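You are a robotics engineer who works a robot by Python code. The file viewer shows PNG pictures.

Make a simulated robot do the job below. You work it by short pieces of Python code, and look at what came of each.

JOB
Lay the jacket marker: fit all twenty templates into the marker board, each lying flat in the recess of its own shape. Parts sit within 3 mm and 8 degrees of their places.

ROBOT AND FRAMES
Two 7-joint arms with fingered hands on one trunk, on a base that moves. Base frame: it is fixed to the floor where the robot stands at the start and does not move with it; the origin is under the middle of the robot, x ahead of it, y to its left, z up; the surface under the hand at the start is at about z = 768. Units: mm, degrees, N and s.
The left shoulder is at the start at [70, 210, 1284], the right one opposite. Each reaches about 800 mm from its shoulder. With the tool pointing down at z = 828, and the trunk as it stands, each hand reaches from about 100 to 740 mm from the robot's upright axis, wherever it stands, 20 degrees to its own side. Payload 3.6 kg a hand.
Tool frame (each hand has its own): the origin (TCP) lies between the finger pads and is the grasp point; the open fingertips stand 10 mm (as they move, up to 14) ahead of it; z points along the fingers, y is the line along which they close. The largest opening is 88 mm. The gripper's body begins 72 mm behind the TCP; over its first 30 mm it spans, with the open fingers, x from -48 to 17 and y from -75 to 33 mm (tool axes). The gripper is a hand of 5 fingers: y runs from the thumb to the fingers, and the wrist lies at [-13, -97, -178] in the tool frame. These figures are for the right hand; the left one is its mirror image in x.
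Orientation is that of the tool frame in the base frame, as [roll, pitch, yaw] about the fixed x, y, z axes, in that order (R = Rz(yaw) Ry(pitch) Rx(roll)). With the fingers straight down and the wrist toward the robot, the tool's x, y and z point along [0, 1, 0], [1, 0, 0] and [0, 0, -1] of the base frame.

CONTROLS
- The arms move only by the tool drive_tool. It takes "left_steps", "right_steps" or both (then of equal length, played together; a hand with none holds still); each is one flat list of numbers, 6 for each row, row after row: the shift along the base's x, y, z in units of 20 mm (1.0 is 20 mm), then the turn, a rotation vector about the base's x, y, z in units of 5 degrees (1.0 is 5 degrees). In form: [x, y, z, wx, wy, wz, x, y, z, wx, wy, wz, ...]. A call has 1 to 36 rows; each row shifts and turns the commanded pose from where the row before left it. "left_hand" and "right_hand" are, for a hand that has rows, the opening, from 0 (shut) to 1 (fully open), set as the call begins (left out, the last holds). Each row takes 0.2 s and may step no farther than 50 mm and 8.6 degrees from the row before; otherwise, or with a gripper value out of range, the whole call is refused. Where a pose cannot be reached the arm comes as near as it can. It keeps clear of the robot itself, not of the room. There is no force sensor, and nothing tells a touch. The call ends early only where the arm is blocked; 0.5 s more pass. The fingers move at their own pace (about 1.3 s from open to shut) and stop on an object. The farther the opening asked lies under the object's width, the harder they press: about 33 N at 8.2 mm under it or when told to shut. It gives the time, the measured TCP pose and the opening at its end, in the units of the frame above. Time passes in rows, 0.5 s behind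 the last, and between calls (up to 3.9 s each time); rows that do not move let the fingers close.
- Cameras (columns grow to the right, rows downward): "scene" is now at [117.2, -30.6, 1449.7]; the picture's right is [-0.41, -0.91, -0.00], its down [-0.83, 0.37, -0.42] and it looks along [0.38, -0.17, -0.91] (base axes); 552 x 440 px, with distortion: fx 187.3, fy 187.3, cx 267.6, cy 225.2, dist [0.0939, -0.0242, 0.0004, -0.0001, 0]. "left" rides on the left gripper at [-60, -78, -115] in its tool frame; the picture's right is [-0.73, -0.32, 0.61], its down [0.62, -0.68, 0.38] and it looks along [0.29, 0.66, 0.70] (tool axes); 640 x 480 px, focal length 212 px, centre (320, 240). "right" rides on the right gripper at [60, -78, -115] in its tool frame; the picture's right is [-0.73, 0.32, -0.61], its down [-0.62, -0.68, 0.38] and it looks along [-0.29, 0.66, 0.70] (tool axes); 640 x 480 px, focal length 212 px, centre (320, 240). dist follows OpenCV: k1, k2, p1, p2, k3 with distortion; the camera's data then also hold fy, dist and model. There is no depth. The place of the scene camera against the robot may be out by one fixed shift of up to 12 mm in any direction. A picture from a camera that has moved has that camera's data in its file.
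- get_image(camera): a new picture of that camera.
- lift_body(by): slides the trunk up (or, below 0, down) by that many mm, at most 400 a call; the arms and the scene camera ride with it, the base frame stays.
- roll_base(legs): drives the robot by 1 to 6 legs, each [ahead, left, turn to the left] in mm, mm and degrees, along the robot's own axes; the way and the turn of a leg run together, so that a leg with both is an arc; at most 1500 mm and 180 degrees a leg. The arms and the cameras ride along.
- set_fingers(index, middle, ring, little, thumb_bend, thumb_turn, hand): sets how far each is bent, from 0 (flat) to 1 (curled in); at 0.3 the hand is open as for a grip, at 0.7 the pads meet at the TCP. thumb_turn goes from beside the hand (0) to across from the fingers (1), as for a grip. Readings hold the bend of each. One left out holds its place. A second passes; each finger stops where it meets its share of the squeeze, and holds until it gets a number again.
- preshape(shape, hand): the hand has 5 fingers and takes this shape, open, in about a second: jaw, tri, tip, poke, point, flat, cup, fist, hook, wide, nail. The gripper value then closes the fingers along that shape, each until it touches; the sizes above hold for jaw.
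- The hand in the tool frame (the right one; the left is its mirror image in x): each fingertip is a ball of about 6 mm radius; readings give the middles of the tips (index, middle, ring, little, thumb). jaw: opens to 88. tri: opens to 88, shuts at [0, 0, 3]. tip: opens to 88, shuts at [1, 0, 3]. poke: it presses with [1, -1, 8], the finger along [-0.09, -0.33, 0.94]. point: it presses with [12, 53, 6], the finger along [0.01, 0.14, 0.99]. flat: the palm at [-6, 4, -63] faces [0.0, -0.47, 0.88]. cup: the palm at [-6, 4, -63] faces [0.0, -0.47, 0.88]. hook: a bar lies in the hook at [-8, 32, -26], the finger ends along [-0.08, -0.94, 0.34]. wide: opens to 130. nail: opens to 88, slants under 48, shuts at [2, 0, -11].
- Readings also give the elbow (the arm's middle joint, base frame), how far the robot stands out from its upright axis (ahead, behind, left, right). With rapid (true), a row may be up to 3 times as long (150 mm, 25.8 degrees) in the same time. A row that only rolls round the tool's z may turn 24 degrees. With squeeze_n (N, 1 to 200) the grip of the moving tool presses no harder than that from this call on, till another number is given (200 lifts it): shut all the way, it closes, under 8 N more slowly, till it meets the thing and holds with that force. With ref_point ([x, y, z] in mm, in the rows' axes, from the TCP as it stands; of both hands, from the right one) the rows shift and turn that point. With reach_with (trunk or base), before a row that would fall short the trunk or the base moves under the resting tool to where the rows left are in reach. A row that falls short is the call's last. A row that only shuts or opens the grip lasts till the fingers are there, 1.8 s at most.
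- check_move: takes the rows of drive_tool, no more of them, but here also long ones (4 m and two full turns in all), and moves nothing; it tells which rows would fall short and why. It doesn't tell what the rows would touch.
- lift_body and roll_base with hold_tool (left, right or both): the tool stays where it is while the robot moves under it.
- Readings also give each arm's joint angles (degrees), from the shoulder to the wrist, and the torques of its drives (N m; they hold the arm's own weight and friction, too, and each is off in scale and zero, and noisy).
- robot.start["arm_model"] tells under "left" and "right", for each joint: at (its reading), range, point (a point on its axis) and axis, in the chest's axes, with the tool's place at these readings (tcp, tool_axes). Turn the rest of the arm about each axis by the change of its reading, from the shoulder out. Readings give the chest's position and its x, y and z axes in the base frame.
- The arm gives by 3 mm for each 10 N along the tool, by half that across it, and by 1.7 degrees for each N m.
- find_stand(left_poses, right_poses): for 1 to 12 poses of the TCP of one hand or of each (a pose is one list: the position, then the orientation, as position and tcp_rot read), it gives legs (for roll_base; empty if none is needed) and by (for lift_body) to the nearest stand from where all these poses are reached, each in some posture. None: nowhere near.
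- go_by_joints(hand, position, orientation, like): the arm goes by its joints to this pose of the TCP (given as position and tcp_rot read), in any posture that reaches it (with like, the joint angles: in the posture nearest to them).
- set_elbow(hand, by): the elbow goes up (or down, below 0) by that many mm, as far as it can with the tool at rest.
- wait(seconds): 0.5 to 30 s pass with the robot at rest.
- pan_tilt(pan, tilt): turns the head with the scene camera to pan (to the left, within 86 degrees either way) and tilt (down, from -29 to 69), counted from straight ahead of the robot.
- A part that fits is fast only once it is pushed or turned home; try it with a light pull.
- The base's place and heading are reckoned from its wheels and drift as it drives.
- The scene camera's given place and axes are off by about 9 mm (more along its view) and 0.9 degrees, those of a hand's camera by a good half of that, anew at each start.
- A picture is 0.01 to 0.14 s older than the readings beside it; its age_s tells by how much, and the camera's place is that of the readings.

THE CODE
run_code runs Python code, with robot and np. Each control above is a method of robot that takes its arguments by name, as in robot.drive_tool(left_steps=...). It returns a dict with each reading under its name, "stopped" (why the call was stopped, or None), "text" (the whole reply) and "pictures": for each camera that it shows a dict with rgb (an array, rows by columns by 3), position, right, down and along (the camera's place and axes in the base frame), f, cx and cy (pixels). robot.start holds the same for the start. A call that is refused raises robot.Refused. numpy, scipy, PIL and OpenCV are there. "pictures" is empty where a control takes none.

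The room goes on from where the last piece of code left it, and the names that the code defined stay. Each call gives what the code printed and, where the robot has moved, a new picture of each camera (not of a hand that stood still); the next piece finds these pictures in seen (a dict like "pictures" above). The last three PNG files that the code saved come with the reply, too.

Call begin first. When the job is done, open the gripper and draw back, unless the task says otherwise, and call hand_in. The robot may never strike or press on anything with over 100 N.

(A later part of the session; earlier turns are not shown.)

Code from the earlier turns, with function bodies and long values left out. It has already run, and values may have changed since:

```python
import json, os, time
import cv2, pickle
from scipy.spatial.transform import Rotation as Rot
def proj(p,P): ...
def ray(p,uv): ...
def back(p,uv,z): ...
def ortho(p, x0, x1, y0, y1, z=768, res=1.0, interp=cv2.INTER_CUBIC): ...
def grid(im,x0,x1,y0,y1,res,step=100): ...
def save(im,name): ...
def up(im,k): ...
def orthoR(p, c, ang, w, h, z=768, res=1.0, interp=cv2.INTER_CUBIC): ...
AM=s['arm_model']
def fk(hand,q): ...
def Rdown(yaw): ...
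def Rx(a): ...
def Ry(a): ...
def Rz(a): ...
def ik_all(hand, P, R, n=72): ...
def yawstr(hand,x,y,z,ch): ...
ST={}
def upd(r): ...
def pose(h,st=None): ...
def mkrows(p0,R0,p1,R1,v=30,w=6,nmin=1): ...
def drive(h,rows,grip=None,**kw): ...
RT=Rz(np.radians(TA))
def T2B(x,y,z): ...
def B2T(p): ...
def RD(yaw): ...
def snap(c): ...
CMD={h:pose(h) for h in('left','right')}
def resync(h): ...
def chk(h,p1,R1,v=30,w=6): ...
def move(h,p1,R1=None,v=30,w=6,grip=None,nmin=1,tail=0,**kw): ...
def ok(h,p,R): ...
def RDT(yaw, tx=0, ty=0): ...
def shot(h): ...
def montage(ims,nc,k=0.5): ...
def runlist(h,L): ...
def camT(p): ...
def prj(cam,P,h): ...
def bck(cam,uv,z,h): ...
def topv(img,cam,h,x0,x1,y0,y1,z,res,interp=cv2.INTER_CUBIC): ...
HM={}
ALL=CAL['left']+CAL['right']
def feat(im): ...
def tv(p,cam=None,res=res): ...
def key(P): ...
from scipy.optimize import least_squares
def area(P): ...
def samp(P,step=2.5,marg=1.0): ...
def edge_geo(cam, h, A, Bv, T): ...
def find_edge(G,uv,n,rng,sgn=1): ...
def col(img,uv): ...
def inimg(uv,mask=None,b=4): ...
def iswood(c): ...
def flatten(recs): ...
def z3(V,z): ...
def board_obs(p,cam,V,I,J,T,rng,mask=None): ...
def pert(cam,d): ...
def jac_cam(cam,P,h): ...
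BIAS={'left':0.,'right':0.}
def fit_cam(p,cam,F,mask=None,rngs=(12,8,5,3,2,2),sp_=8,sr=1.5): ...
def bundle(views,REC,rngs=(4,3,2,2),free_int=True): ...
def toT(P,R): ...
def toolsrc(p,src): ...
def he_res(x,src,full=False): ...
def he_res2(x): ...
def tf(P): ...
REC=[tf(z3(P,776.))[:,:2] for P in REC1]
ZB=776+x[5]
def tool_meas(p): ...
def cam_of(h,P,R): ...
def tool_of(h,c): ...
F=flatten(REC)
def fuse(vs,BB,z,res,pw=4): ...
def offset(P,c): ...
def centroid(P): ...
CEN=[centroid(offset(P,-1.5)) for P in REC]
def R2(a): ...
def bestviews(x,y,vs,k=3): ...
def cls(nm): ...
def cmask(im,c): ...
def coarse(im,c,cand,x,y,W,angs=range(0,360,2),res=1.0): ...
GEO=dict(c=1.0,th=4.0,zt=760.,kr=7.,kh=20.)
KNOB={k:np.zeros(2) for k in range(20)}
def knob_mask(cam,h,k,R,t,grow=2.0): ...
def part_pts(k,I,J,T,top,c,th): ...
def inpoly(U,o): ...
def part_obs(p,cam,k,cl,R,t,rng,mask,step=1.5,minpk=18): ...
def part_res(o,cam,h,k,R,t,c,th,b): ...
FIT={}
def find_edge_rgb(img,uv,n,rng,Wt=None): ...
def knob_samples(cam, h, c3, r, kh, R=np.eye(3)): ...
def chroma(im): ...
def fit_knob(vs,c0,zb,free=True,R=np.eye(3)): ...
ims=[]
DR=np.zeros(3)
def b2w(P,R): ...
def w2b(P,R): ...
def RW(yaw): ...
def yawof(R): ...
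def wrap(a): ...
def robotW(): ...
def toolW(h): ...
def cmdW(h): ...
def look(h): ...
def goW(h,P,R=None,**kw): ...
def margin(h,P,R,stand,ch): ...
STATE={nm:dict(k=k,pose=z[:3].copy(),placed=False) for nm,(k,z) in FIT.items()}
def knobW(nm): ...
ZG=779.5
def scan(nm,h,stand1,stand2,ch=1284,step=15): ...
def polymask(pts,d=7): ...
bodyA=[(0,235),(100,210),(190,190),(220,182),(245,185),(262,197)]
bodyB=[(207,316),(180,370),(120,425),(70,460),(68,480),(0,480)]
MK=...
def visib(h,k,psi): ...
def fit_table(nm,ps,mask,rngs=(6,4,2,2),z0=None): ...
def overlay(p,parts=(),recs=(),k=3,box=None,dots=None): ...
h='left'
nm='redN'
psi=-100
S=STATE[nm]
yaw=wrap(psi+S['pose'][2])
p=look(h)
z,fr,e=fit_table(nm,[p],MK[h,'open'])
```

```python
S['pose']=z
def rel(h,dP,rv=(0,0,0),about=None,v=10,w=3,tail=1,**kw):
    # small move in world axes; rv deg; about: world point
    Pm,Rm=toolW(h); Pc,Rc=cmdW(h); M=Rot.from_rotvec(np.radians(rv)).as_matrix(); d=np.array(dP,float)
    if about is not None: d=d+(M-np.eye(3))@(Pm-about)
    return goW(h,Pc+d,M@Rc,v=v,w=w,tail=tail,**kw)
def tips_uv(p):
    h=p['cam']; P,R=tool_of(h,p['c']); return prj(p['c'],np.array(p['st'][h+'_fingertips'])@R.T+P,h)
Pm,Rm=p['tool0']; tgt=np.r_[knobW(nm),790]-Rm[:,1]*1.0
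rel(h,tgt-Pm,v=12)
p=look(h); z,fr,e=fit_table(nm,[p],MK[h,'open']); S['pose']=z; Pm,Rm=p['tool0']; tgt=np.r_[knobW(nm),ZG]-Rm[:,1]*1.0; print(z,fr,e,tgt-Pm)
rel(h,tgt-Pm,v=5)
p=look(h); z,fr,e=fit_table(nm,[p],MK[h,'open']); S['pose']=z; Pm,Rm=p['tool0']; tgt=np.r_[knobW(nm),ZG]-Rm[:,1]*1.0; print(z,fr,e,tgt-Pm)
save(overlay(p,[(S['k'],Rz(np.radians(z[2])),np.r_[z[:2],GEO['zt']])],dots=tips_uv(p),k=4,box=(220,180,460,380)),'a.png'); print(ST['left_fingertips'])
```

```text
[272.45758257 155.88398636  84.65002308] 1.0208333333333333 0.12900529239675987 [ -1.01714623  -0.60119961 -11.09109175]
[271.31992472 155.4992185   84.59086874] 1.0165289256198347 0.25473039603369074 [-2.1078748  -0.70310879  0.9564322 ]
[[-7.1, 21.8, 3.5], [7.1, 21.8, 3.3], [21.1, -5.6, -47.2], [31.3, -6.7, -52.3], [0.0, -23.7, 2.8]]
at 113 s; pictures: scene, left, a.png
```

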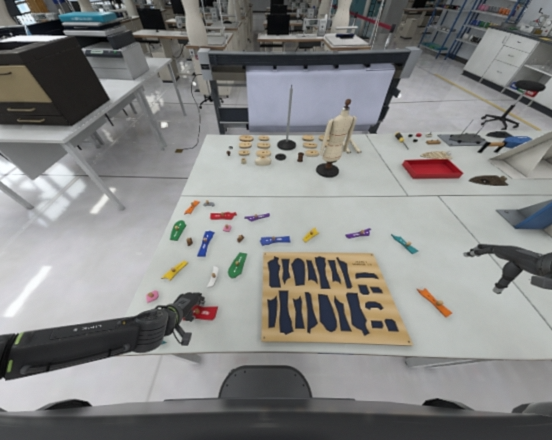

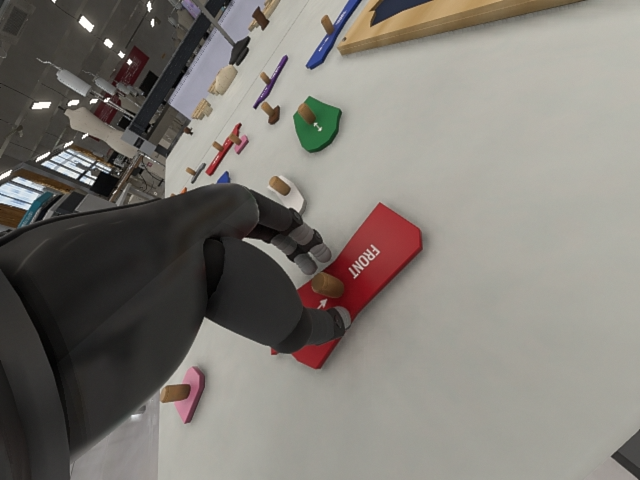

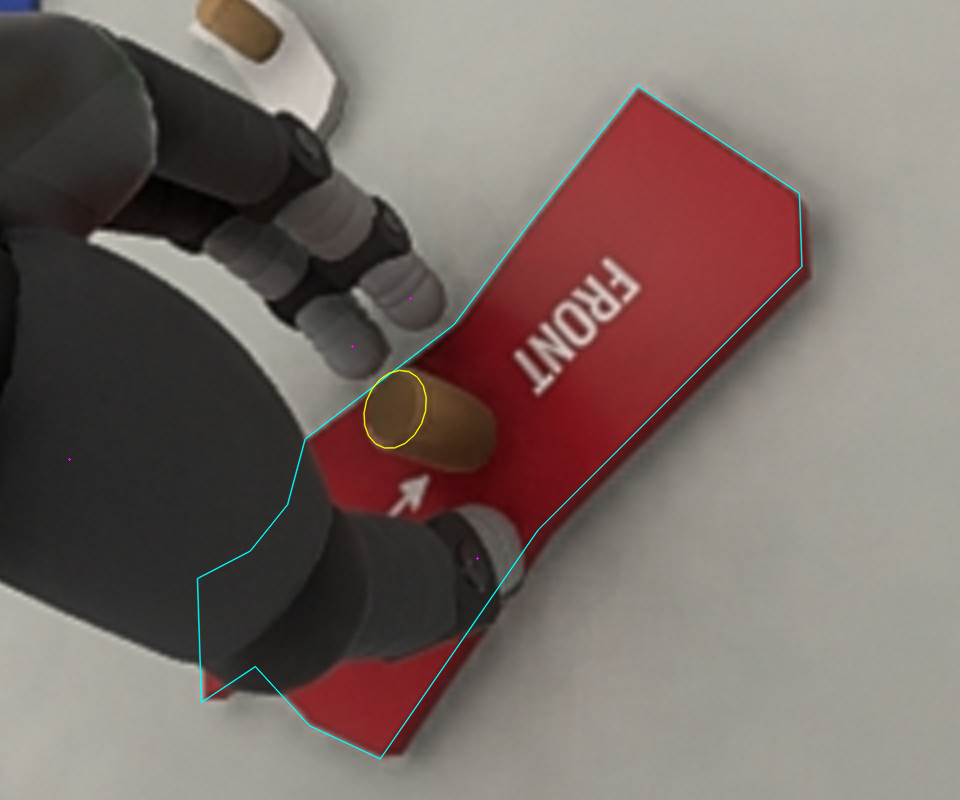

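```python
def fit6(p,nm,R0,t0,mask,rngs=(5,3,2,1.5),st=3.,sr=(3,3,5),obsf=None):
    # part pose (R,t of bottom centroid) in world given p['c']; priors st mm, sr deg
    k=STATE[nm]['k']; x=np.zeros(6); piv=np.r_[KNOB[k],15.]; obsf=obsf or part_obs
    def ps(x):
        R=Rot.from_rotvec(np.radians(x[3:])).as_matrix()@R0; return R,t0+R0@piv+x[:3]-R@piv
    W=0.35/np.r_[np.ones(3)*st,sr]
    for rng in rngs:
        o=obsf(p,p['c'],k,cls(nm),*ps(x),rng,mask,step=1.0)
        if not o or len(o['q'])<8: return R0,t0,dict(fr=0,e=9,n=0)
        def f(x): return np.r_[part_res(o,p['c'],p['cam'],k,*ps(x),GEO['c'],GEO['th'],-0.25),x*W]
        sol=least_squares(f,x,loss='cauchy',f_scale=max(0.3,rng*0.15)); x=sol.x
    r=f(x)[:-6]; cov=np.linalg.inv(sol.jac.T@sol.jac+1e-9*np.eye(6))*0.35**2
    return *ps(x),dict(fr=round(float((np.abs(r)<0.7).sum()/o['ntot']),2),e=round(float(1.48*np.median(np.abs(r))),2),n=len(r),sd=np.sqrt(np.diag(cov)).round(2),q=o['q'])
def ang(R): # tilt x, tilt y, yaw
    return Rot.from_matrix(R).as_euler('xyz',degrees=True)
def relpos():
    p=look(h); R,t,inf=fit6(p,nm,Rz(np.radians(S['pose'][2])),np.r_[S['pose'][:2],GEO['zt']],MK[h,'open'],sr=(0.1,0.1,3))
    Pm,Rm=p['tool0']; return np.r_[Pm-t,yawof(Rm)-ang(R)[2]],Pm,inf
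rel(h,[0,0,5]); a0,P0,inf=relpos(); print(a0,inf['sd'],inf['e'])
for d in [(-.5,0,0,0)]*4+[(.5,0,0,0)]*4+[(0,-.5,0,0)]*3+[(0,.5,0,0)]*3+[(0,0,0,.3)]*3+[(0,0,0,-.3)]*3+[(0,0,-.5,0)]*3+[(0,0,0,0)]*2:
    rel(h,d[:3],(0,0,d[3])); a,Pm,inf=relpos(); print(d,(a-a0).round(2),(Pm-P0).round(1))
```

```text
[ -0.15904638   1.00489451  23.4138223  -99.63026844] [0.05 0.05 0.08 0.1  0.19 0.06] 0.07
(-0.5, 0, 0, 0) [ 0.03 -0.03  0.13 -0.01] [ 0.1  0.  -0. ]
(-0.5, 0, 0, 0) [-0.77  0.58  0.46 -0.01] [-1.1  1.   1.3]
(-0.5, 0, 0, 0) [-0.85  0.67  0.52 -0.02] [-1.   1.1  1.4]
(-0.5, 0, 0, 0) [-2.68  0.01  0.72 -0.01] [-2.1  1.7  1.2]
(0.5, 0, 0, 0) [-1.84 -0.32  1.09 -0.04] [-1.1  0.6  0.6]
(0.5, 0, 0, 0) [-0.85 -0.    0.85 -0.  ] [-0.6  1.4  0.6]
(0.5, 0, 0, 0) [-0.8  -0.37  0.73 -0.01] [-0.6  0.9  0.4]
(0.5, 0, 0, 0) [ 0.63 -0.73 -0.05 -0.02] [ 0.3 -0.5  0.3]
(0, -0.5, 0, 0) [ 0.55 -0.78  0.03 -0.04] [ 0.2 -0.5  0.3]
(0, -0.5, 0, 0) [ 0.39 -1.21  0.56 -0.03] [ 1.2 -0.7  0.4]
(0, -0.5, 0, 0) [ 0.15 -2.22  0.86 -0.02] [ 0.  -1.6  0.5]
(0, 0.5, 0, 0) [ 0.32 -2.15  1.09 -0.02] [ 0.2 -1.4  0.8]
(0, 0.5, 0, 0) [ 0.07 -1.43  1.15  0.  ] [ 0.5 -0.6  1.5]
(0, 0.5, 0, 0) [ 0.91 -0.62  0.64 -0.03] [ 0.3 -0.4  0.7]
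(0, 0, 0, 0.3) [ 0.65 -0.1   0.19 -0.02] [0.1 0.1 0.2]
(0, 0, 0, 0.3) [ 0.57 -0.1   0.19  0.  ] [0.  0.  0.2]
(0, 0, 0, 0.3) [-0.   -0.78  1.    0.47] [-0.9 -0.5  0.8]
(0, 0, 0, -0.3) [-0.11 -0.83  0.91  0.51] [-0.9 -0.6  0.8]
(0, 0, 0, -0.3) [-0.31 -0.48  0.65  0.02] [-0.4 -0.2  0.5]
(0, 0, 0, -0.3) [-0.41 -0.27  0.59  0.  ] [-0.5  0.   0.5]
(0, 0, -0.5, 0) [-0.36 -0.93  0.37 -0.  ] [0.1 0.  1.1]
(0, 0, -0.5, 0) [-0.6  -1.07  0.37 -0.03] [-0.2 -0.2  1.1]
(0, 0, -0.5, 0) [ 0.14 -1.99 -0.22  0.02] [ 0.3 -0.9 -0.6]
(0, 0, 0, 0) [ 0.2  -2.09 -0.38  0.02] [ 0.3 -1.1 -0.8]
(0, 0, 0, 0) [ 0.16 -1.97 -0.37  0.01] [ 0.3 -0.9 -0.7]
at 129 s; pictures: scene, left
```

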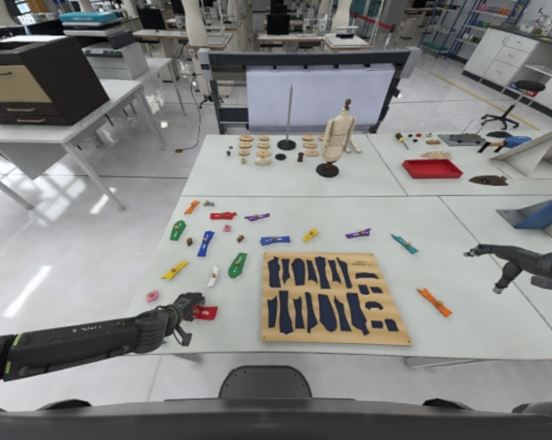

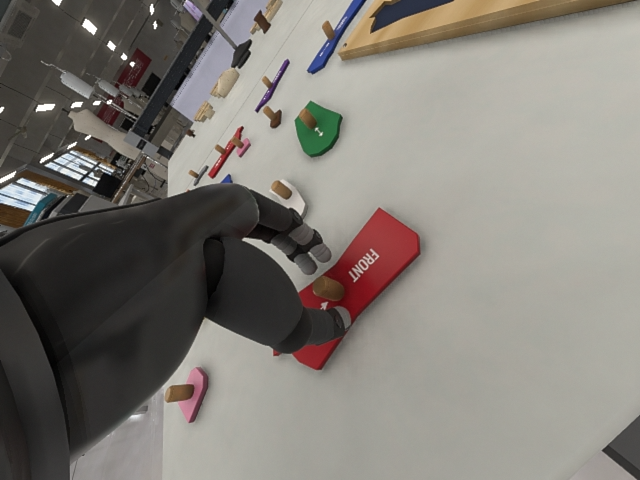

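```python
def see_table(h,nm,mask):
    S=STATE[nm]; p=look(h); z,fr,e=fit_table(nm,[p],mask)
    R,t,inf=fit6(p,nm,Rz(np.radians(z[2])),np.r_[z[:2],GEO['zt']],mask,rngs=(2,1.5),st=1.0,sr=(0.1,0.1,3))
    return p,R,t,inf
def grasp_err(p,k,R,t):
    Pm,Rm=p['tool0']; return t+R@np.r_[KNOB[k],ZG-GEO['zt']]-Rm[:,1]*1.0-Pm
for i in range(3):
    p,R,t,inf=see_table(h,nm,MK[h,'open']); d=grasp_err(p,S['k'],R,t); print(d.round(2))
    if np.abs(d).max()<0.8: break
    rel(h,d,v=5)
Pm,Rm=p['tool0']; Rin0,tin0=Rm.T@R,Rm.T@(t-Pm)
drive(h,[[0]*6],grip=0,squeeze_n=12); print(ST['left_gripper_width'],ST['left_fingertips'])
def inhand(h,nm,G,**kw):
    p=look(h); Pm,Rm=p['tool0']; R,t,inf=fit6(p,nm,Rm@G[0],Pm+Rm@G[1],MK[h,'shut'],**kw)
    return p,R,t,inf,(Rm.T@R,Rm.T@(t-Pm))
p,R,t,inf,G=inhand(h,nm,(Rin0,tin0)); print(ang(R).round(2),t.round(2),G[1].round(2),tin0.round(2),inf['fr'],inf['e'],inf['sd'])
im1=overlay(p,[(S['k'],R,t)],dots=tips_uv(p),k=3,box=(220,180,460,380))
rel(h,[0,0,25],v=8,tail=2)
p,R,t,inf,G=inhand(h,nm,G); print(ang(R).round(2),t.round(2),G[1].round(2),inf['fr'],inf['e'],inf['sd'],ST['left_gripper_width'],ST['left_fingertips'])
save(np.hstack([im1,overlay(p,[(S['k'],R,t)],dots=tips_uv(p),k=3,box=(220,180,460,380))]),'a.png')
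```

```text
[-0.69  1.68 -3.75]
[-0.42 -1.99 -0.15]
[-0.29  0.29 -0.29]
4.8 [[-8.2, 8.8, 4.0], [7.5, 6.2, 2.6], [21.1, -6.1, -48.7], [30.2, -7.0, -53.6], [-0.3, -8.7, 2.1]]
[ 1.94 -0.1  85.59] [272.25 155.71 761.46] [-0.65  1.14 19.02] [-0.43  0.58 19.59] 0.99 0.08 [0.04 0.07 0.07 0.13 0.15 0.08]
[ 3.44  0.18 86.46] [272.53 156.22 783.9 ] [-0.88  0.83 19.05] 0.99 0.13 [0.05 0.08 0.08 0.14 0.16 0.1 ] 4.6 [[-7.4, 8.1, 3.3], [7.5, 6.2, 2.6], [21.0, -4.9, -55.0], [30.6, -5.0, -59.2], [0.5, -9.4, 1.2]]
at 133 s; pictures: scene, left, a.png
```

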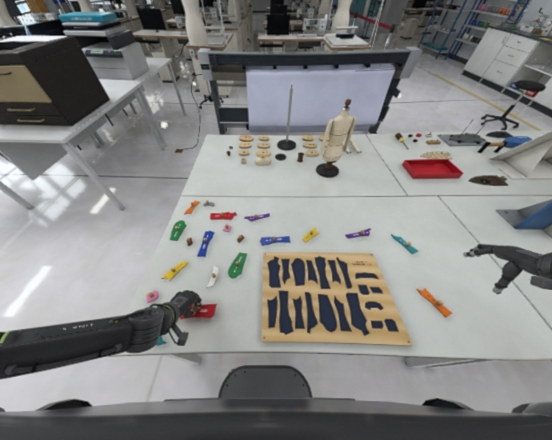

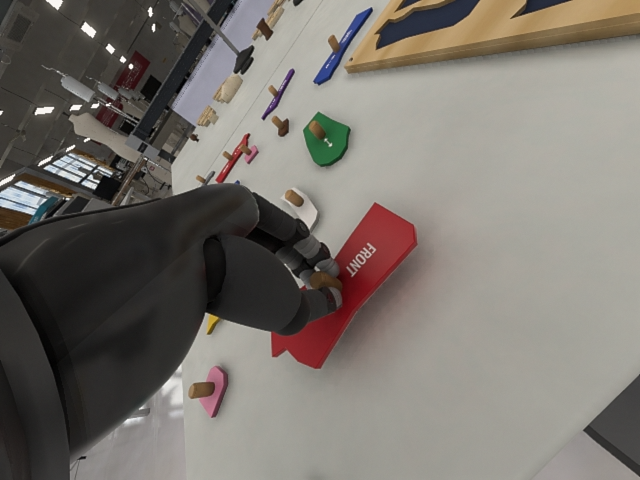

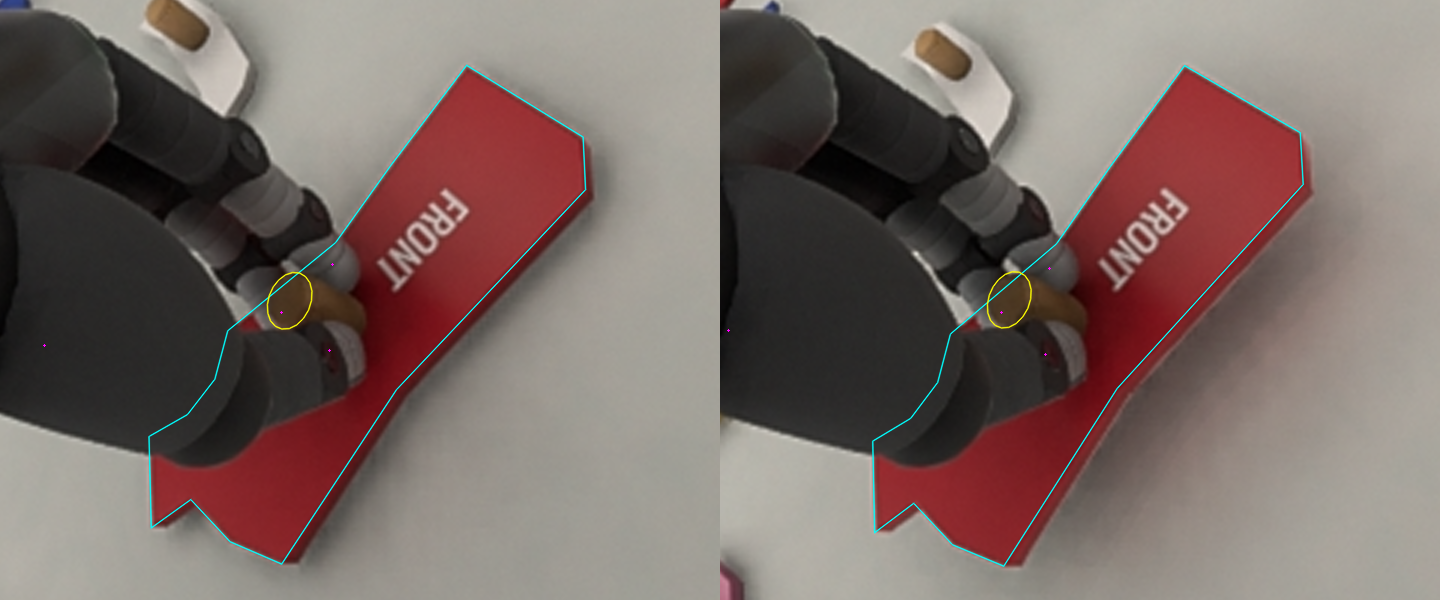

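```python
from scipy.special import ndtr
def lin(p):
    if 'lin' not in p: p['lin']=((p['rgb'].astype(np.float32)/255)**2.2)
    return p['lin']
def sampl(img,Q):
    Q=np.nan_to_num(Q,nan=-9).astype(np.float32); sh=Q.shape[:-1]; Q=Q.reshape(sh[0],-1,2)
    return cv2.remap(img,Q[...,0],Q[...,1],cv2.INTER_CUBIC,borderMode=cv2.BORDER_REPLICATE).reshape(sh+(3,))
PB={'left':0.,'right':0.}
def prof_obs(p,cam,k,cl,R,t,rng,mask,step=1.0,sunk=None,knob=True):
    h=p['cam']; th=GEO['th']; Q=offset(REC[k],-GEO['c'])-CEN[k]; I,J,T=samp(Q,step,0.5)
    A,Bv=z3(Q[I],th)@R.T+t,z3(Q[J],th)@R.T+t; uv,n,dc,sc=edge_geo(cam,h,A,Bv,T)
    m=knob_mask(cam,h,k,R,t,2.5) if knob else np.zeros((480,640),np.uint8)
    if mask is not None: m=m|mask
    P=A+(Bv-A)*T[:,None]; Pb=P-th*R[:,2]; d=(Bv-A); d/=np.linalg.norm(d,axis=1)[:,None]; o3=np.cross(d,R[:,2])
    if sunk is None: sunk=np.linalg.norm(t[:2]-CEN[k])<4 and t[2]<ZB+1.5
    if sunk:
        f=np.clip((ZB-Pb[:,2])/1.0+1,0,1); Pb=Pb+o3*(GEO['c']*f)[:,None]; Pb[:,2]=np.maximum(Pb[:,2],ZB)
    w=np.clip(((prj(cam,Pb,h)-uv)*n).sum(1),0,12)
    g=inimg(uv,m)&inimg(uv+n*(w[:,None]+2),m)&inimg(uv-2*n,m)&(dc>2.0)&(sc>0.3)
    Ut=prj(cam,z3(Q,th)@R.T+t,h)
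    if not np.isfinite(Ut).all(): return None
    g&=~inpoly(Ut,np.nan_to_num(uv+n*(w[:,None]+2)))&inpoly(Ut,np.nan_to_num(uv-3*n))
    if g.sum()<5: return None
    idx=np.where(g)[0]; uv,n,w=uv[g],n[g],w[g]; L=lin(p)
    cin=sampl(L,(uv-n*max(3,min(rng+1,5)))[:,None,:])[:,0]; c0=np.median(cin,0); a0=np.linalg.norm(c0); u0=c0/a0
    ts=np.arange(-rng-2.5,rng+2.6+w.max(),0.5); pr=sampl(L,uv[:,None,:]+ts[None,:,None]*n[:,None,:])
    win=np.clip(rng+3+w[:,None]-ts[None],0,1); s_=pr@u0; u=pr-s_[...,None]*u0
    ds=np.arange(-rng,rng+.01,0.25); sg=0.55
    E1=ndtr((ts[None,None]-ds[None,:,None])/sg)+0*w[:,None,None]; B3=ndtr((ts[None,None]-ds[None,:,None]-w[:,None,None])/sg)
    Bs=np.stack([1-E1,E1-B3,B3],-1); Bw=Bs*win[:,None,:,None]
    H=np.einsum('ndti,ndtj->ndij',Bw,Bs); b=np.einsum('ndti,nt->ndi',Bw,s_)
    v=np.array([-0.3,1,0]); H=H+1.0*np.outer(v,v)+np.diag([0.3,0,1e-3]); b[...,0]+=0.3*a0
    x=np.linalg.solve(H,b[...,None])[...,0]
    cost=(win*s_**2).sum(1)[:,None]+0.3*a0**2-(x*b).sum(-1)
    bu=np.einsum('ndt,ntc->ndc',Bw[...,2],u); cost+=4*((win*(u**2).sum(-1)).sum(1)[:,None]-(bu**2).sum(-1)/H[...,2,2])
    j=cost.argmin(1); okk=(j>0)&(j<len(ds)-1); j=np.clip(j,1,len(ds)-2); ii=np.arange(len(j))
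    c1,c2,c3=cost[ii,j-1],cost[ii,j],cost[ii,j+1]; cur=c1+c3-2*c2; off=ds[j]+0.125*(c1-c3)/np.maximum(cur,1e-12)
    qual=cur*16/(c2+1e-4); okk&=qual>0.6
    idx=idx[okk]
    return dict(I=I[idx],J=J[idx],T=T[idx],top=np.ones(len(idx),bool),q=(uv+n*(off[:,None]-0.25+PB[h]))[okk],n=n[okk],ntot=len(okk),qual=qual,off=off[okk],w=w[okk],al=(x[ii,j,1]/x[ii,j,0])[okk])
t0=time.time()
o=prof_obs(p,p['c'],0,'red',R,t,2,MK[h,'shut']); print(time.time()-t0,len(o['q']),o['ntot'],np.percentile(o['qual'],[5,50,95]))
print('far',np.median(o['off'][o['w']<0.3]),'near',np.median(o['off'][o['w']>2]),np.median(o['al'][o['w']>2]),o['w'].max())
R2_,t2,inf2=fit6(p,nm,R,t+[2,-1,1],MK[h,'shut'],obsf=prof_obs); print(ang(R),t,ang(R2_),t2,inf2['fr'],inf2['e'],inf2['sd'])
# on-table comparison across colours
for nm2,(k,z) in FIT.items():
    out=[]
    for q in bestviews(z[0],z[1],ALL,2):
        Ra,ta=Rz(np.radians(z[2])),np.r_[z[:2],GEO['zt']]
        o=prof_obs(q,q['c'],k,cls(nm2),Ra,ta,2,HM[q['cam']])
        if o and len(o['q'])>5: out.append((q['cam'][0],round(len(o['q'])/o['ntot'],2),round(float(o['off'].mean()),2),round(float(o['off'].std()),2)))
    print(nm2,out)
```

```text
0.04781532287597656 218 221 [ 0.83351754 27.02750304 55.88788222]
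far -0.09913727937215114 near -0.20647760651972108 0.6859233345901836 4.512019039946683
[ 3.44427431  0.18394181 86.46262194] [272.52581563 156.21600921 783.90174557] [ 3.81177304  0.25612621 86.37684954] [272.6134019  156.28340051 783.81700527] 0.96 0.14 [0.05 0.08 0.08 0.14 0.13 0.11]
orangeL [('l', 1.0, 0.04, 0.12)]
grey [('l', 1.0, 0.02, 0.11)]
redF [('l', 1.0, -0.05, 0.18), ('l', 1.0, 0.02, 0.35)]
purpleL [('l', 0.99, -0.08, 0.37), ('l', 0.93, -0.07, 0.33)]
greenF [('l', 1.0, 0.01, 0.11), ('l', 1.0, -0.08, 0.45)]
pinkF [('l', 1.0, -0.03, 0.24), ('l', 1.0, -0.09, 0.31)]
brown1 [('l', 1.0, -0.1, 0.18), ('l', 1.0, 0.05, 0.37)]
blueL [('l', 1.0, -0.0, 0.36), ('l', 1.0, -0.04, 0.41)]
brown2 [('l', 1.0, -0.07, 0.27), ('l', 1.0, -0.26, 0.43)]
blueM [('l', 1.0, -0.17, 0.15), ('l', 1.0, -0.04, 0.1)]
yellowM [('l', 1.0, 0.09, 0.08), ('r', 1.0, 0.07, 0.13)]
greenN [('l', 1.0, -0.07, 0.36), ('l', 1.0, -0.02, 0.11)]
yellowL [('l', 1.0, -0.1, 0.29), ('l', 0.99, 0.01, 0.91)]
white [('l', 0.99, -0.16, 0.18), ('l', 0.95, -0.22, 0.21)]
pinkN [('l', 1.0, 0.14, 0.14), ('l', 0.48, 0.14, 1.26)]
redN [('l', 1.0, -0.16, 0.14), ('l', 1.0, -0.13, 0.19)]
tealL [('l', 0.99, -0.24, 0.26), ('r', 1.0, -0.03, 0.13)]
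purpleR [('r', 0.99, -0.08, 0.15), ('r', 0.99, -0.05, 0.32)]
tealR [('r', 0.99, 0.01, 0.32), ('r', 1.0, -0.06, 0.09)]
orangeR [('r', 1.0, -0.05, 0.1), ('r', 0.99, 0.14, 0.33)]
at 133 s; pictures: none, as the robot has not moved
```

```python
def plate_mask(cam,h,k,R,t,grow=2.5):
    Q=offset(REC[k],-GEO['c'])-CEN[k]; m=np.zeros((480,640),np.uint8)
    for z in np.linspace(0,GEO['th'],4):
        uv=prj(cam,z3(Q,z)@R.T+t,h)
        if np.isfinite(uv).all() and np.abs(uv).max()<5000: cv2.fillPoly(m,[uv.round().astype(np.int32)],1)
    d=int(2*grow+1)|1
    return cv2.dilate(m,cv2.getStructuringElement(cv2.MORPH_ELLIPSE,(d,d)))|knob_mask(cam,h,k,R,t)
def placed(): return [(nm,S) for nm,S in STATE.items() if S['placed']]
def locate(p,mask,held=None,rngs=(4,2.5,1.5),sxy=2.,syaw=0.3,skip=()):
    h=p['cam']; cam=cam0=p['c']; V,o,I,J,T,K=F; pl=[(nm,S) for nm,S in placed() if nm not in skip]
    full=[S['k'] for nm,S in placed()]+[STATE[n]['k'] for n in skip]; g=~np.isin(K,full); I,J,T=I[g],J[g],T[g]
    m=mask.copy()
    if held: m|=plate_mask(cam,h,*held,grow=4)
    for rng in rngs:
        mm=m.copy()
        for nm,S in pl: mm|=knob_mask(cam,h,S['k'],S['R'],S['t'],2.5)
        Ps=[];qs=[];ns=[];bs=[];ws=[]
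        if len(I):
            idx,q,n=board_obs(p,cam,V,I,J,T,rng,mm)
            Ps.append(z3(V[I[idx]]+(V[J[idx]]-V[I[idx]])*T[idx,None],ZB));qs.append(q);ns.append(n);bs.append(np.full(len(q),BIAS[h]));ws.append(np.ones(len(q)))
        for nm,S in pl:
            u=prj(cam,S['t'],h)
            if not(np.isfinite(u).all() and -100<u[0]<740 and -100<u[1]<580): continue
            ob=prof_obs(p,cam,S['k'],cls(nm),S['R'],S['t'],rng,mm,step=2.5,sunk=True,knob=False)
            if not ob or len(ob['q'])<4: continue
            A,Bv=part_pts(S['k'],ob['I'],ob['J'],ob['T'],ob['top'],GEO['c'],GEO['th'])
            Ps.append((A+(Bv-A)*ob['T'][:,None])@S['R'].T+S['t']);qs.append(ob['q']);ns.append(ob['n']);bs.append(np.full(len(ob['q']),-0.25));ws.append(np.full(len(ob['q']),0.4))
        if not Ps or sum(map(len,Ps))<20: return dict(n=0,e=9,fr=0)
        P,q,n,bb,ww=map(np.concatenate,(Ps,qs,ns,bs,ws))
        for it in range(4):
            r=((prj(cam,P,h)-q)*n).sum(1)+bb; d,Jd=jac_cam(cam,P,h); a=np.einsum('ni,nij->nj',n,Jd)
            Jm=np.c_[np.cross(a,d)@cam[0].T,-a@cam[0].T]; c=max(0.3,rng*0.2); w=ww/(1+(r/c)**2)
            r0=np.r_[Rot.from_matrix(cam[0]@cam0[0].T).as_rotvec(),cam[1]-cam0[1]]; W0=(0.5/np.r_[np.radians([.1,.1,syaw]),sxy,sxy,0.6])**2
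            Hh=Jm.T@(Jm*w[:,None])+np.diag(W0); dx=-np.linalg.solve(Hh,Jm.T@(w*r)+W0*r0); cam=(Rot.from_rotvec(dx[:3]).as_matrix()@cam[0],cam[1]+dx[3:])
    p['c']=cam; p['tool']=tool_of(h,cam)
    return dict(n=len(r),e=round(float(1.48*np.median(np.abs(r))),2),fr=round(float((np.abs(r)<0.7).mean()),2),d=(p['tool'][0]-p['tool0'][0]).round(1),q=q)
ZF=ZB-3.0
def tool_for(k,G,z,dxy=(0,0),Rp=np.eye(3)):
    Rt=Rp@G[0].T; return np.r_[CEN[k]+dxy,z]-Rt@G[1],Rt
def see_board(h,nm,G,loc={},**kw):
    p=look(h); k=STATE[nm]['k']; Pm,Rm=p['tool0']
    li=locate(p,MK[h,'shut'],(k,Rm@G[0],Pm+Rm@G[1]),**loc); Pm,Rm=tool_of(h,p['c'])
    kw=dict(dict(rngs=(3,2,1.5),st=1.0,sr=(1,1,1.5)),**kw)
    R,t,inf=fit6(p,nm,Rm@G[0],Pm+Rm@G[1],MK[h,'shut'],obsf=prof_obs,**kw); G2=(Rm.T@R,Rm.T@(t-Pm))
    err=np.r_[t-np.r_[CEN[k],ZF],ang(R)]
    print(' err',err.round(2),'| loc',li['n'],li['e'],li.get('d'),'| part',inf['n'],inf['fr'],inf['e'],'dG',(G2[1]-G[1]).round(2),ang(Rm@G2[0]@G[0].T@Rm.T).round(1))
    return p,R,t,G2,err,li,inf
k=S['k']; P1,R1=cmdW(h); goW(h,P1+[0,0,35],v=15)
Pt,Rt=tool_for(k,G,815); print(ok(h,*w2b(Pt,Rt)))
if ok(h,*w2b(Pt,Rt)):
    goW(h,Pt,Rt,v=25,w=6,tail=2); p,R,t,G,err,li,inf=see_board(h,nm,G)
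    save(overlay(p,[(k,R,t)],range(20),k=2,box=(0,0,640,480),dots=li['q']),'a.png')
```

```text
True
 err [ 1.75 -0.09 46.4  -0.12 -1.85 -2.2 ] | loc 745 0.12 [0.2 0.5 0.5] | part 76 0.26 0.58 dG [-0.86 -0.03  1.08] [-0.3 -2.  -2.3]
at 138 s; pictures: scene, left, a.png
```

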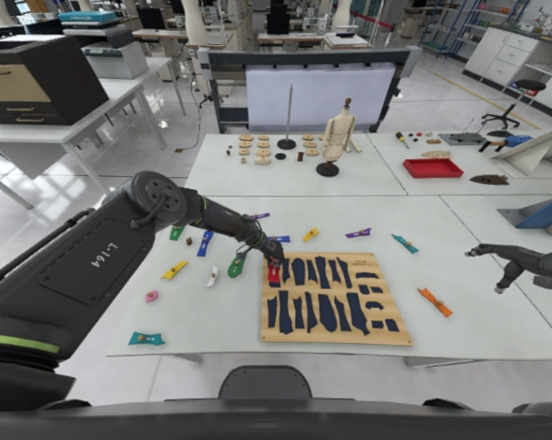

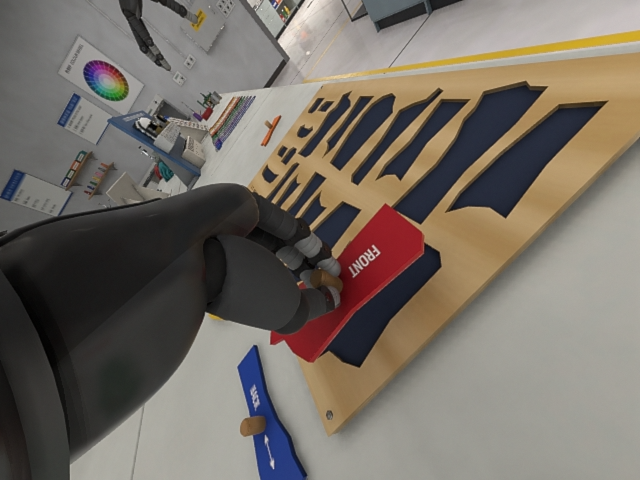

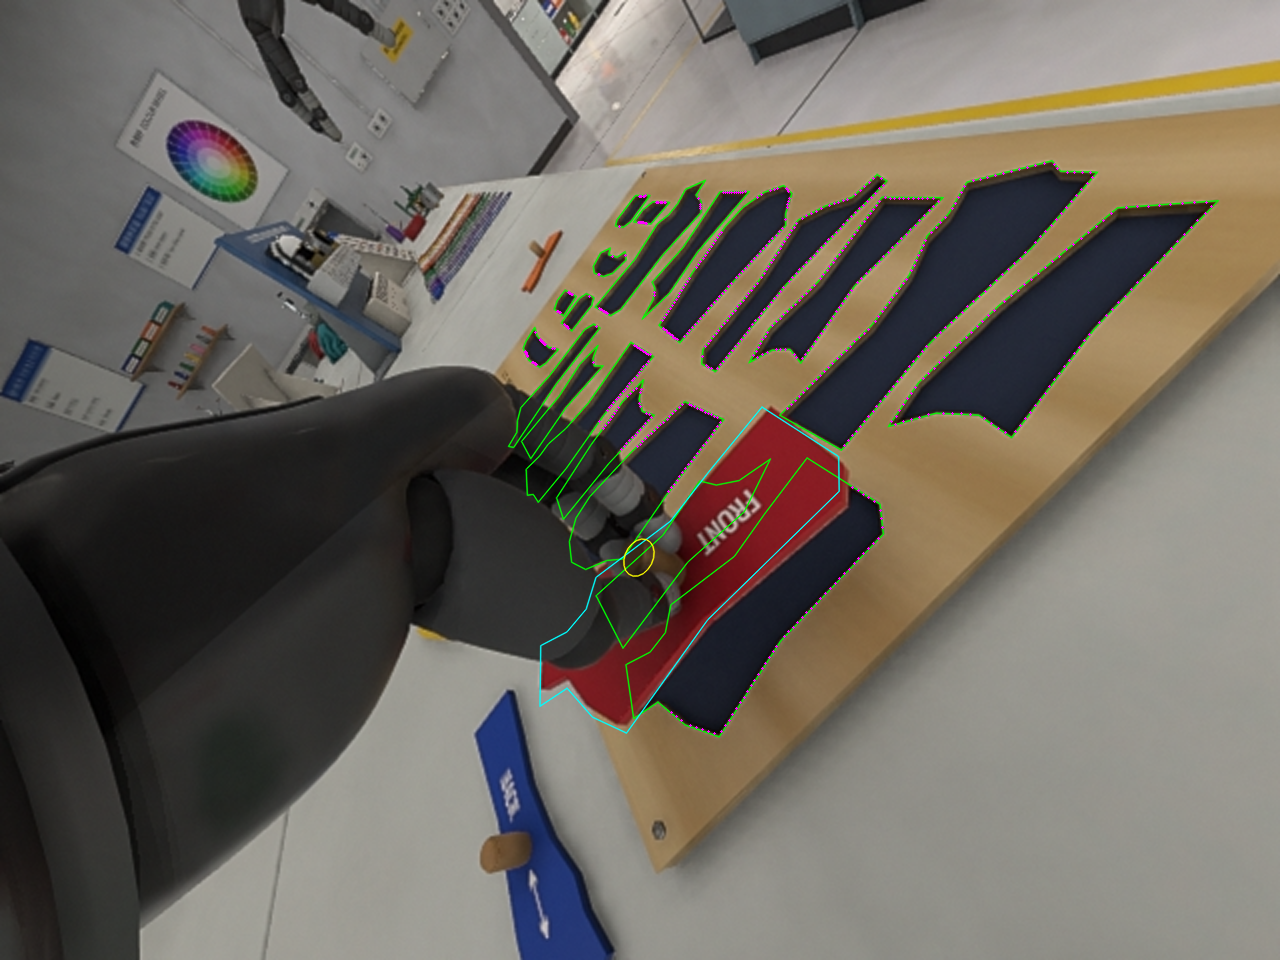

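```python
def fitheld(p,nm,G,mask,wide=True):
    h=p['cam']; Pm,Rm=tool_of(h,p['c']); R0,t0=Rm@G[0],Pm+Rm@G[1]
    R,t,inf=fit6(p,nm,R0,t0,mask,obsf=prof_obs,rngs=(3,2,1.5),st=1.5,sr=(2,2,3))
    if inf['fr']<0.75 and wide:
        R2_,t2,inf2=fit6(p,nm,R0,t0,mask,obsf=prof_obs,rngs=(10,8,6,4,3,2,1.5),st=2,sr=(6,6,8))
        if inf2['fr']*inf2['n']>inf['fr']*inf['n']: R,t,inf=R2_,t2,inf2
    return R,t,inf,(Rm.T@R,Rm.T@(t-Pm))
def see_board(h,nm,G,loc={}):
    p=look(h); k=STATE[nm]['k']; Pm,Rm=p['tool0']
    li=locate(p,MK[h,'shut'],(k,Rm@G[0],Pm+Rm@G[1]),**loc); Pm,Rm=tool_of(h,p['c'])
    R,t,inf,G2=fitheld(p,nm,G,MK[h,'shut'])
    err=np.r_[t-np.r_[CEN[k],ZF],ang(R)]
    print(' err',err.round(2),'| loc',li['n'],li['e'],li.get('d'),'| part',inf['n'],inf['fr'],inf['e'],'dG',(G2[1]-G[1]).round(2),ang(Rm@G2[0]@G[0].T@Rm.T).round(1))
    return p,R,t,G2,err,li,inf
for i in range(4):
    p,R,t,G,err,li,inf=see_board(h,nm,G); upd(robot.wait(seconds=1.5)); print(ST['left_gripper_width'],ST['left_fingertips'],ST['left_bend'])
print(G[1],ang(np.diag([1,-1,-1])@G[0]))
save(overlay(p,[(k,R,t)],[k],k=4,box=(220,180,460,380),dots=inf['q']),'a.png')
```

```text
err [ 1.82 -0.69 47.02  0.69 -0.13 -7.03] | loc 744 0.12 [0.2 0.5 0.6] | part 184 0.87 0.11 dG [ 0.19  0.62 -0.57] [ 0.9  1.7 -4.8]
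3.0 [[-6.9, 9.3, 4.5], [6.9, 5.5, 3.0], [20.6, -4.4, -55.0], [30.6, -5.0, -59.2], [-0.8, -8.9, 1.9]] [0.67, 0.7, 1.0, 1.0, 0.67, 1.0]
 err [ 2.84  0.64 47.55 -2.17  3.04 -6.36] | loc 745 0.11 [0.3 0.4 0.5] | part 157 0.6 0.45 dG [ 0.56 -1.46 -0.52] [-2.4  3.5  0.6]
3.0 [[-6.9, 9.3, 4.5], [6.9, 5.5, 3.0], [20.6, -4.4, -55.0], [30.6, -5.0, -59.2], [-0.8, -8.9, 1.9]] [0.67, 0.7, 1.0, 1.0, 0.67, 1.0]
 err [ 2.78  0.68 47.57 -2.15  3.03 -6.34] | loc 749 0.12 [0.2 0.4 0.5] | part 159 0.6 0.44 dG [-0.05 -0.02 -0.04] [ 0. -0.  0.]
3.0 [[-6.9, 9.3, 4.5], [6.9, 5.5, 3.0], [20.6, -4.4, -55.0], [30.6, -5.0, -59.2], [-0.8, -8.9, 1.9]] [0.67, 0.7, 1.0, 1.0, 0.67, 1.0]
 err [ 2.8   0.64 47.52 -2.13  3.04 -6.34] | loc 748 0.12 [0.2 0.4 0.5] | part 161 0.61 0.41 dG [0.03 0.02 0.03] [0. 0. 0.]
3.0 [[-8.2, 7.8, 2.4], [8.3, 5.9, 3.8], [20.6, -4.4, -55.0], [30.6, -5.0, -59.2], [1.0, -8.4, 1.6]] [0.68, 0.69, 1.0, 1.0, 0.67, 1.0]
[-1.00596064 -0.05617791 19.03113452] [1.06790134 3.91462312 5.62894162]
at 144 s; pictures: scene, a.png
```

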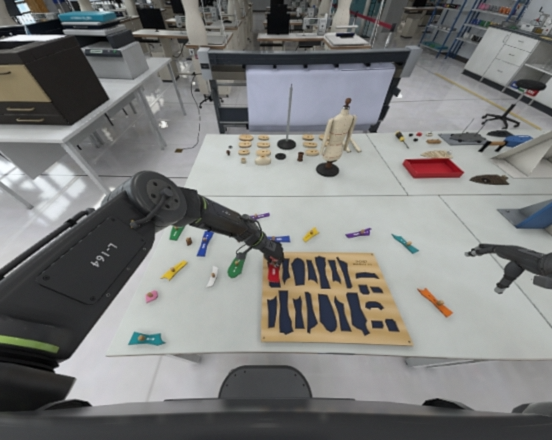

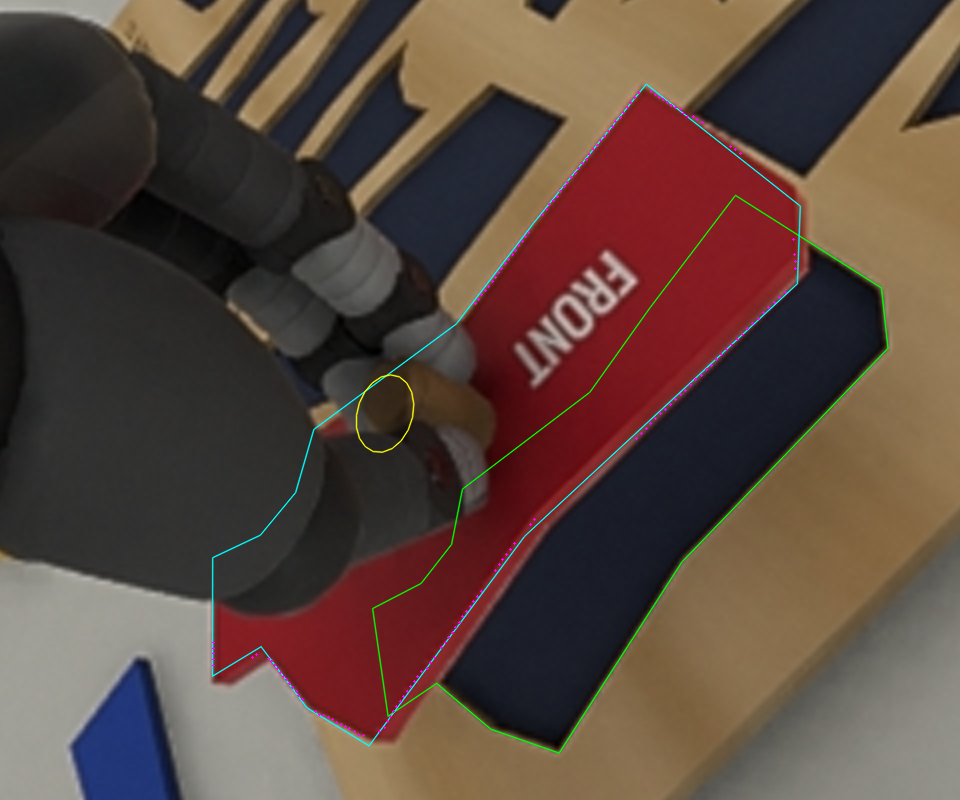

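```python
import inspect
def prof_obs(p,cam,k,cl,R,t,rng,mask,step=1.0,sunk=None,knob=True):
    h=p['cam']; th=GEO['th']; Q=offset(REC[k],-GEO['c'])-CEN[k]; I,J,T=samp(Q,step,0.5)
    A,Bv=z3(Q[I],th)@R.T+t,z3(Q[J],th)@R.T+t; uv,n,dc,sc=edge_geo(cam,h,A,Bv,T)
    m=knob_mask(cam,h,k,R,t,2.5) if knob else np.zeros((480,640),np.uint8)
    if mask is not None: m=m|mask
    P=A+(Bv-A)*T[:,None]; Pb=P-th*R[:,2]; d=(Bv-A); d/=np.linalg.norm(d,axis=1)[:,None]; o3=np.cross(d,R[:,2])
    if sunk is None: sunk=np.linalg.norm(t[:2]-CEN[k])<4 and t[2]<ZB+1.5
    al=np.full(len(P),0.72)
    if sunk:
        f=np.clip((ZB-Pb[:,2])/1.0+1,0,1); Pb=Pb+o3*(GEO['c']*f)[:,None]; Pb[:,2]=np.maximum(Pb[:,2],ZB); al=0.6-0.2*f
    w=np.clip(((prj(cam,Pb,h)-uv)*n).sum(1),0,12)
    g=inimg(uv,m)&inimg(uv+n*(w[:,None]+2),m)&inimg(uv-2*n,m)&(dc>2.0)&(sc>0.3)
    Ut=prj(cam,z3(Q,th)@R.T+t,h)
    if not np.isfinite(Ut).all(): return None
    g&=~inpoly(Ut,np.nan_to_num(uv+n*(w[:,None]+2)))&inpoly(Ut,np.nan_to_num(uv-3*n))
    if g.sum()<5: return None
    idx=np.where(g)[0]; uv,n,w,al=uv[g],n[g],w[g],al[g]; L=lin(p)
    cin=sampl(L,(uv-n*max(3,min(rng+1,5)))[:,None,:])[:,0]; c0=np.median(cin,0); a0=np.linalg.norm(c0); u0=c0/a0
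    ts=np.arange(-rng-2.5,rng+2.6+w.max(),0.5); pr=sampl(L,uv[:,None,:]+ts[None,:,None]*n[:,None,:])
    win=np.clip(rng+3+w[:,None]-ts[None],0,1); s_=pr@u0; u=pr-s_[...,None]*u0
    ds=np.arange(-rng,rng+.01,0.25); sg=0.55
    E1=ndtr((ts[None,None]-ds[None,:,None])/sg)+0*w[:,None,None]; B3=ndtr((ts[None,None]-ds[None,:,None]-w[:,None,None])/sg)
    Bs=np.stack([1-E1,E1-B3,B3],-1); Bw=Bs*win[:,None,:,None]
    H=np.einsum('ndti,ndtj->ndij',Bw,Bs); b=np.einsum('ndti,nt->ndi',Bw,s_)
    v=np.stack([-al,al*0+1,al*0],1); H=H+2.0*(v[:,:,None]*v[:,None,:])[:,None]+np.diag([0.3,0,1e-3]); b[...,0]+=0.3*a0
    x=np.linalg.solve(H,b[...,None])[...,0]
    cost=(win*s_**2).sum(1)[:,None]+0.3*a0**2-(x*b).sum(-1)
    bu=np.einsum('ndt,ntc->ndc',Bw[...,2],u); cost+=4*((win*(u**2).sum(-1)).sum(1)[:,None]-(bu**2).sum(-1)/H[...,2,2])
    j=cost.argmin(1); okk=(j>0)&(j<len(ds)-1); j=np.clip(j,1,len(ds)-2); ii=np.arange(len(j))
    c1,c2,c3=cost[ii,j-1],cost[ii,j],cost[ii,j+1]; cur=c1+c3-2*c2; off=ds[j]+0.125*(c1-c3)/np.maximum(cur,1e-12)
    qual=cur*16/(c2+1e-4); okk&=qual>0.5
    idx=idx[okk]
    return dict(I=I[idx],J=J[idx],T=T[idx],top=np.ones(len(idx),bool),q=(uv+n*(off[:,None]-0.25+PB[h]))[okk],n=n[okk],ntot=len(okk),qual=qual,off=off[okk],w=w[okk],al=(x[ii,j,1]/x[ii,j,0])[okk])
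for i in range(3):
    p,R,t,G,err,li,inf=see_board(h,nm,G); upd(robot.wait(seconds=1.0))
save(overlay(p,[(k,R,t)],[k],k=4,box=(220,180,460,380),dots=inf['q']),'a.png')
```

```text
err [ 2.25 -0.25 46.8   0.96  0.48 -6.32] | loc 750 0.12 [0.2 0.4 0.5] | part 192 0.87 0.12 dG [-0.38  0.97  0.77] [ 2.8 -2.9 -0.1]
 err [ 2.23 -0.26 46.81  0.93  0.45 -5.99] | loc 746 0.12 [0.2 0.4 0.5] | part 195 0.89 0.12 dG [-0.02  0.02 -0.  ] [-0.  -0.   0.3]
 err [ 1.56  0.07 46.86  0.78  1.24 -4.25] | loc 749 0.12 [0.2 0.4 0.5] | part 204 0.92 0.13 dG [-0.74 -0.19 -0.05] [-0.1  0.8  1.7]
at 147 s; pictures: scene, a.png
```

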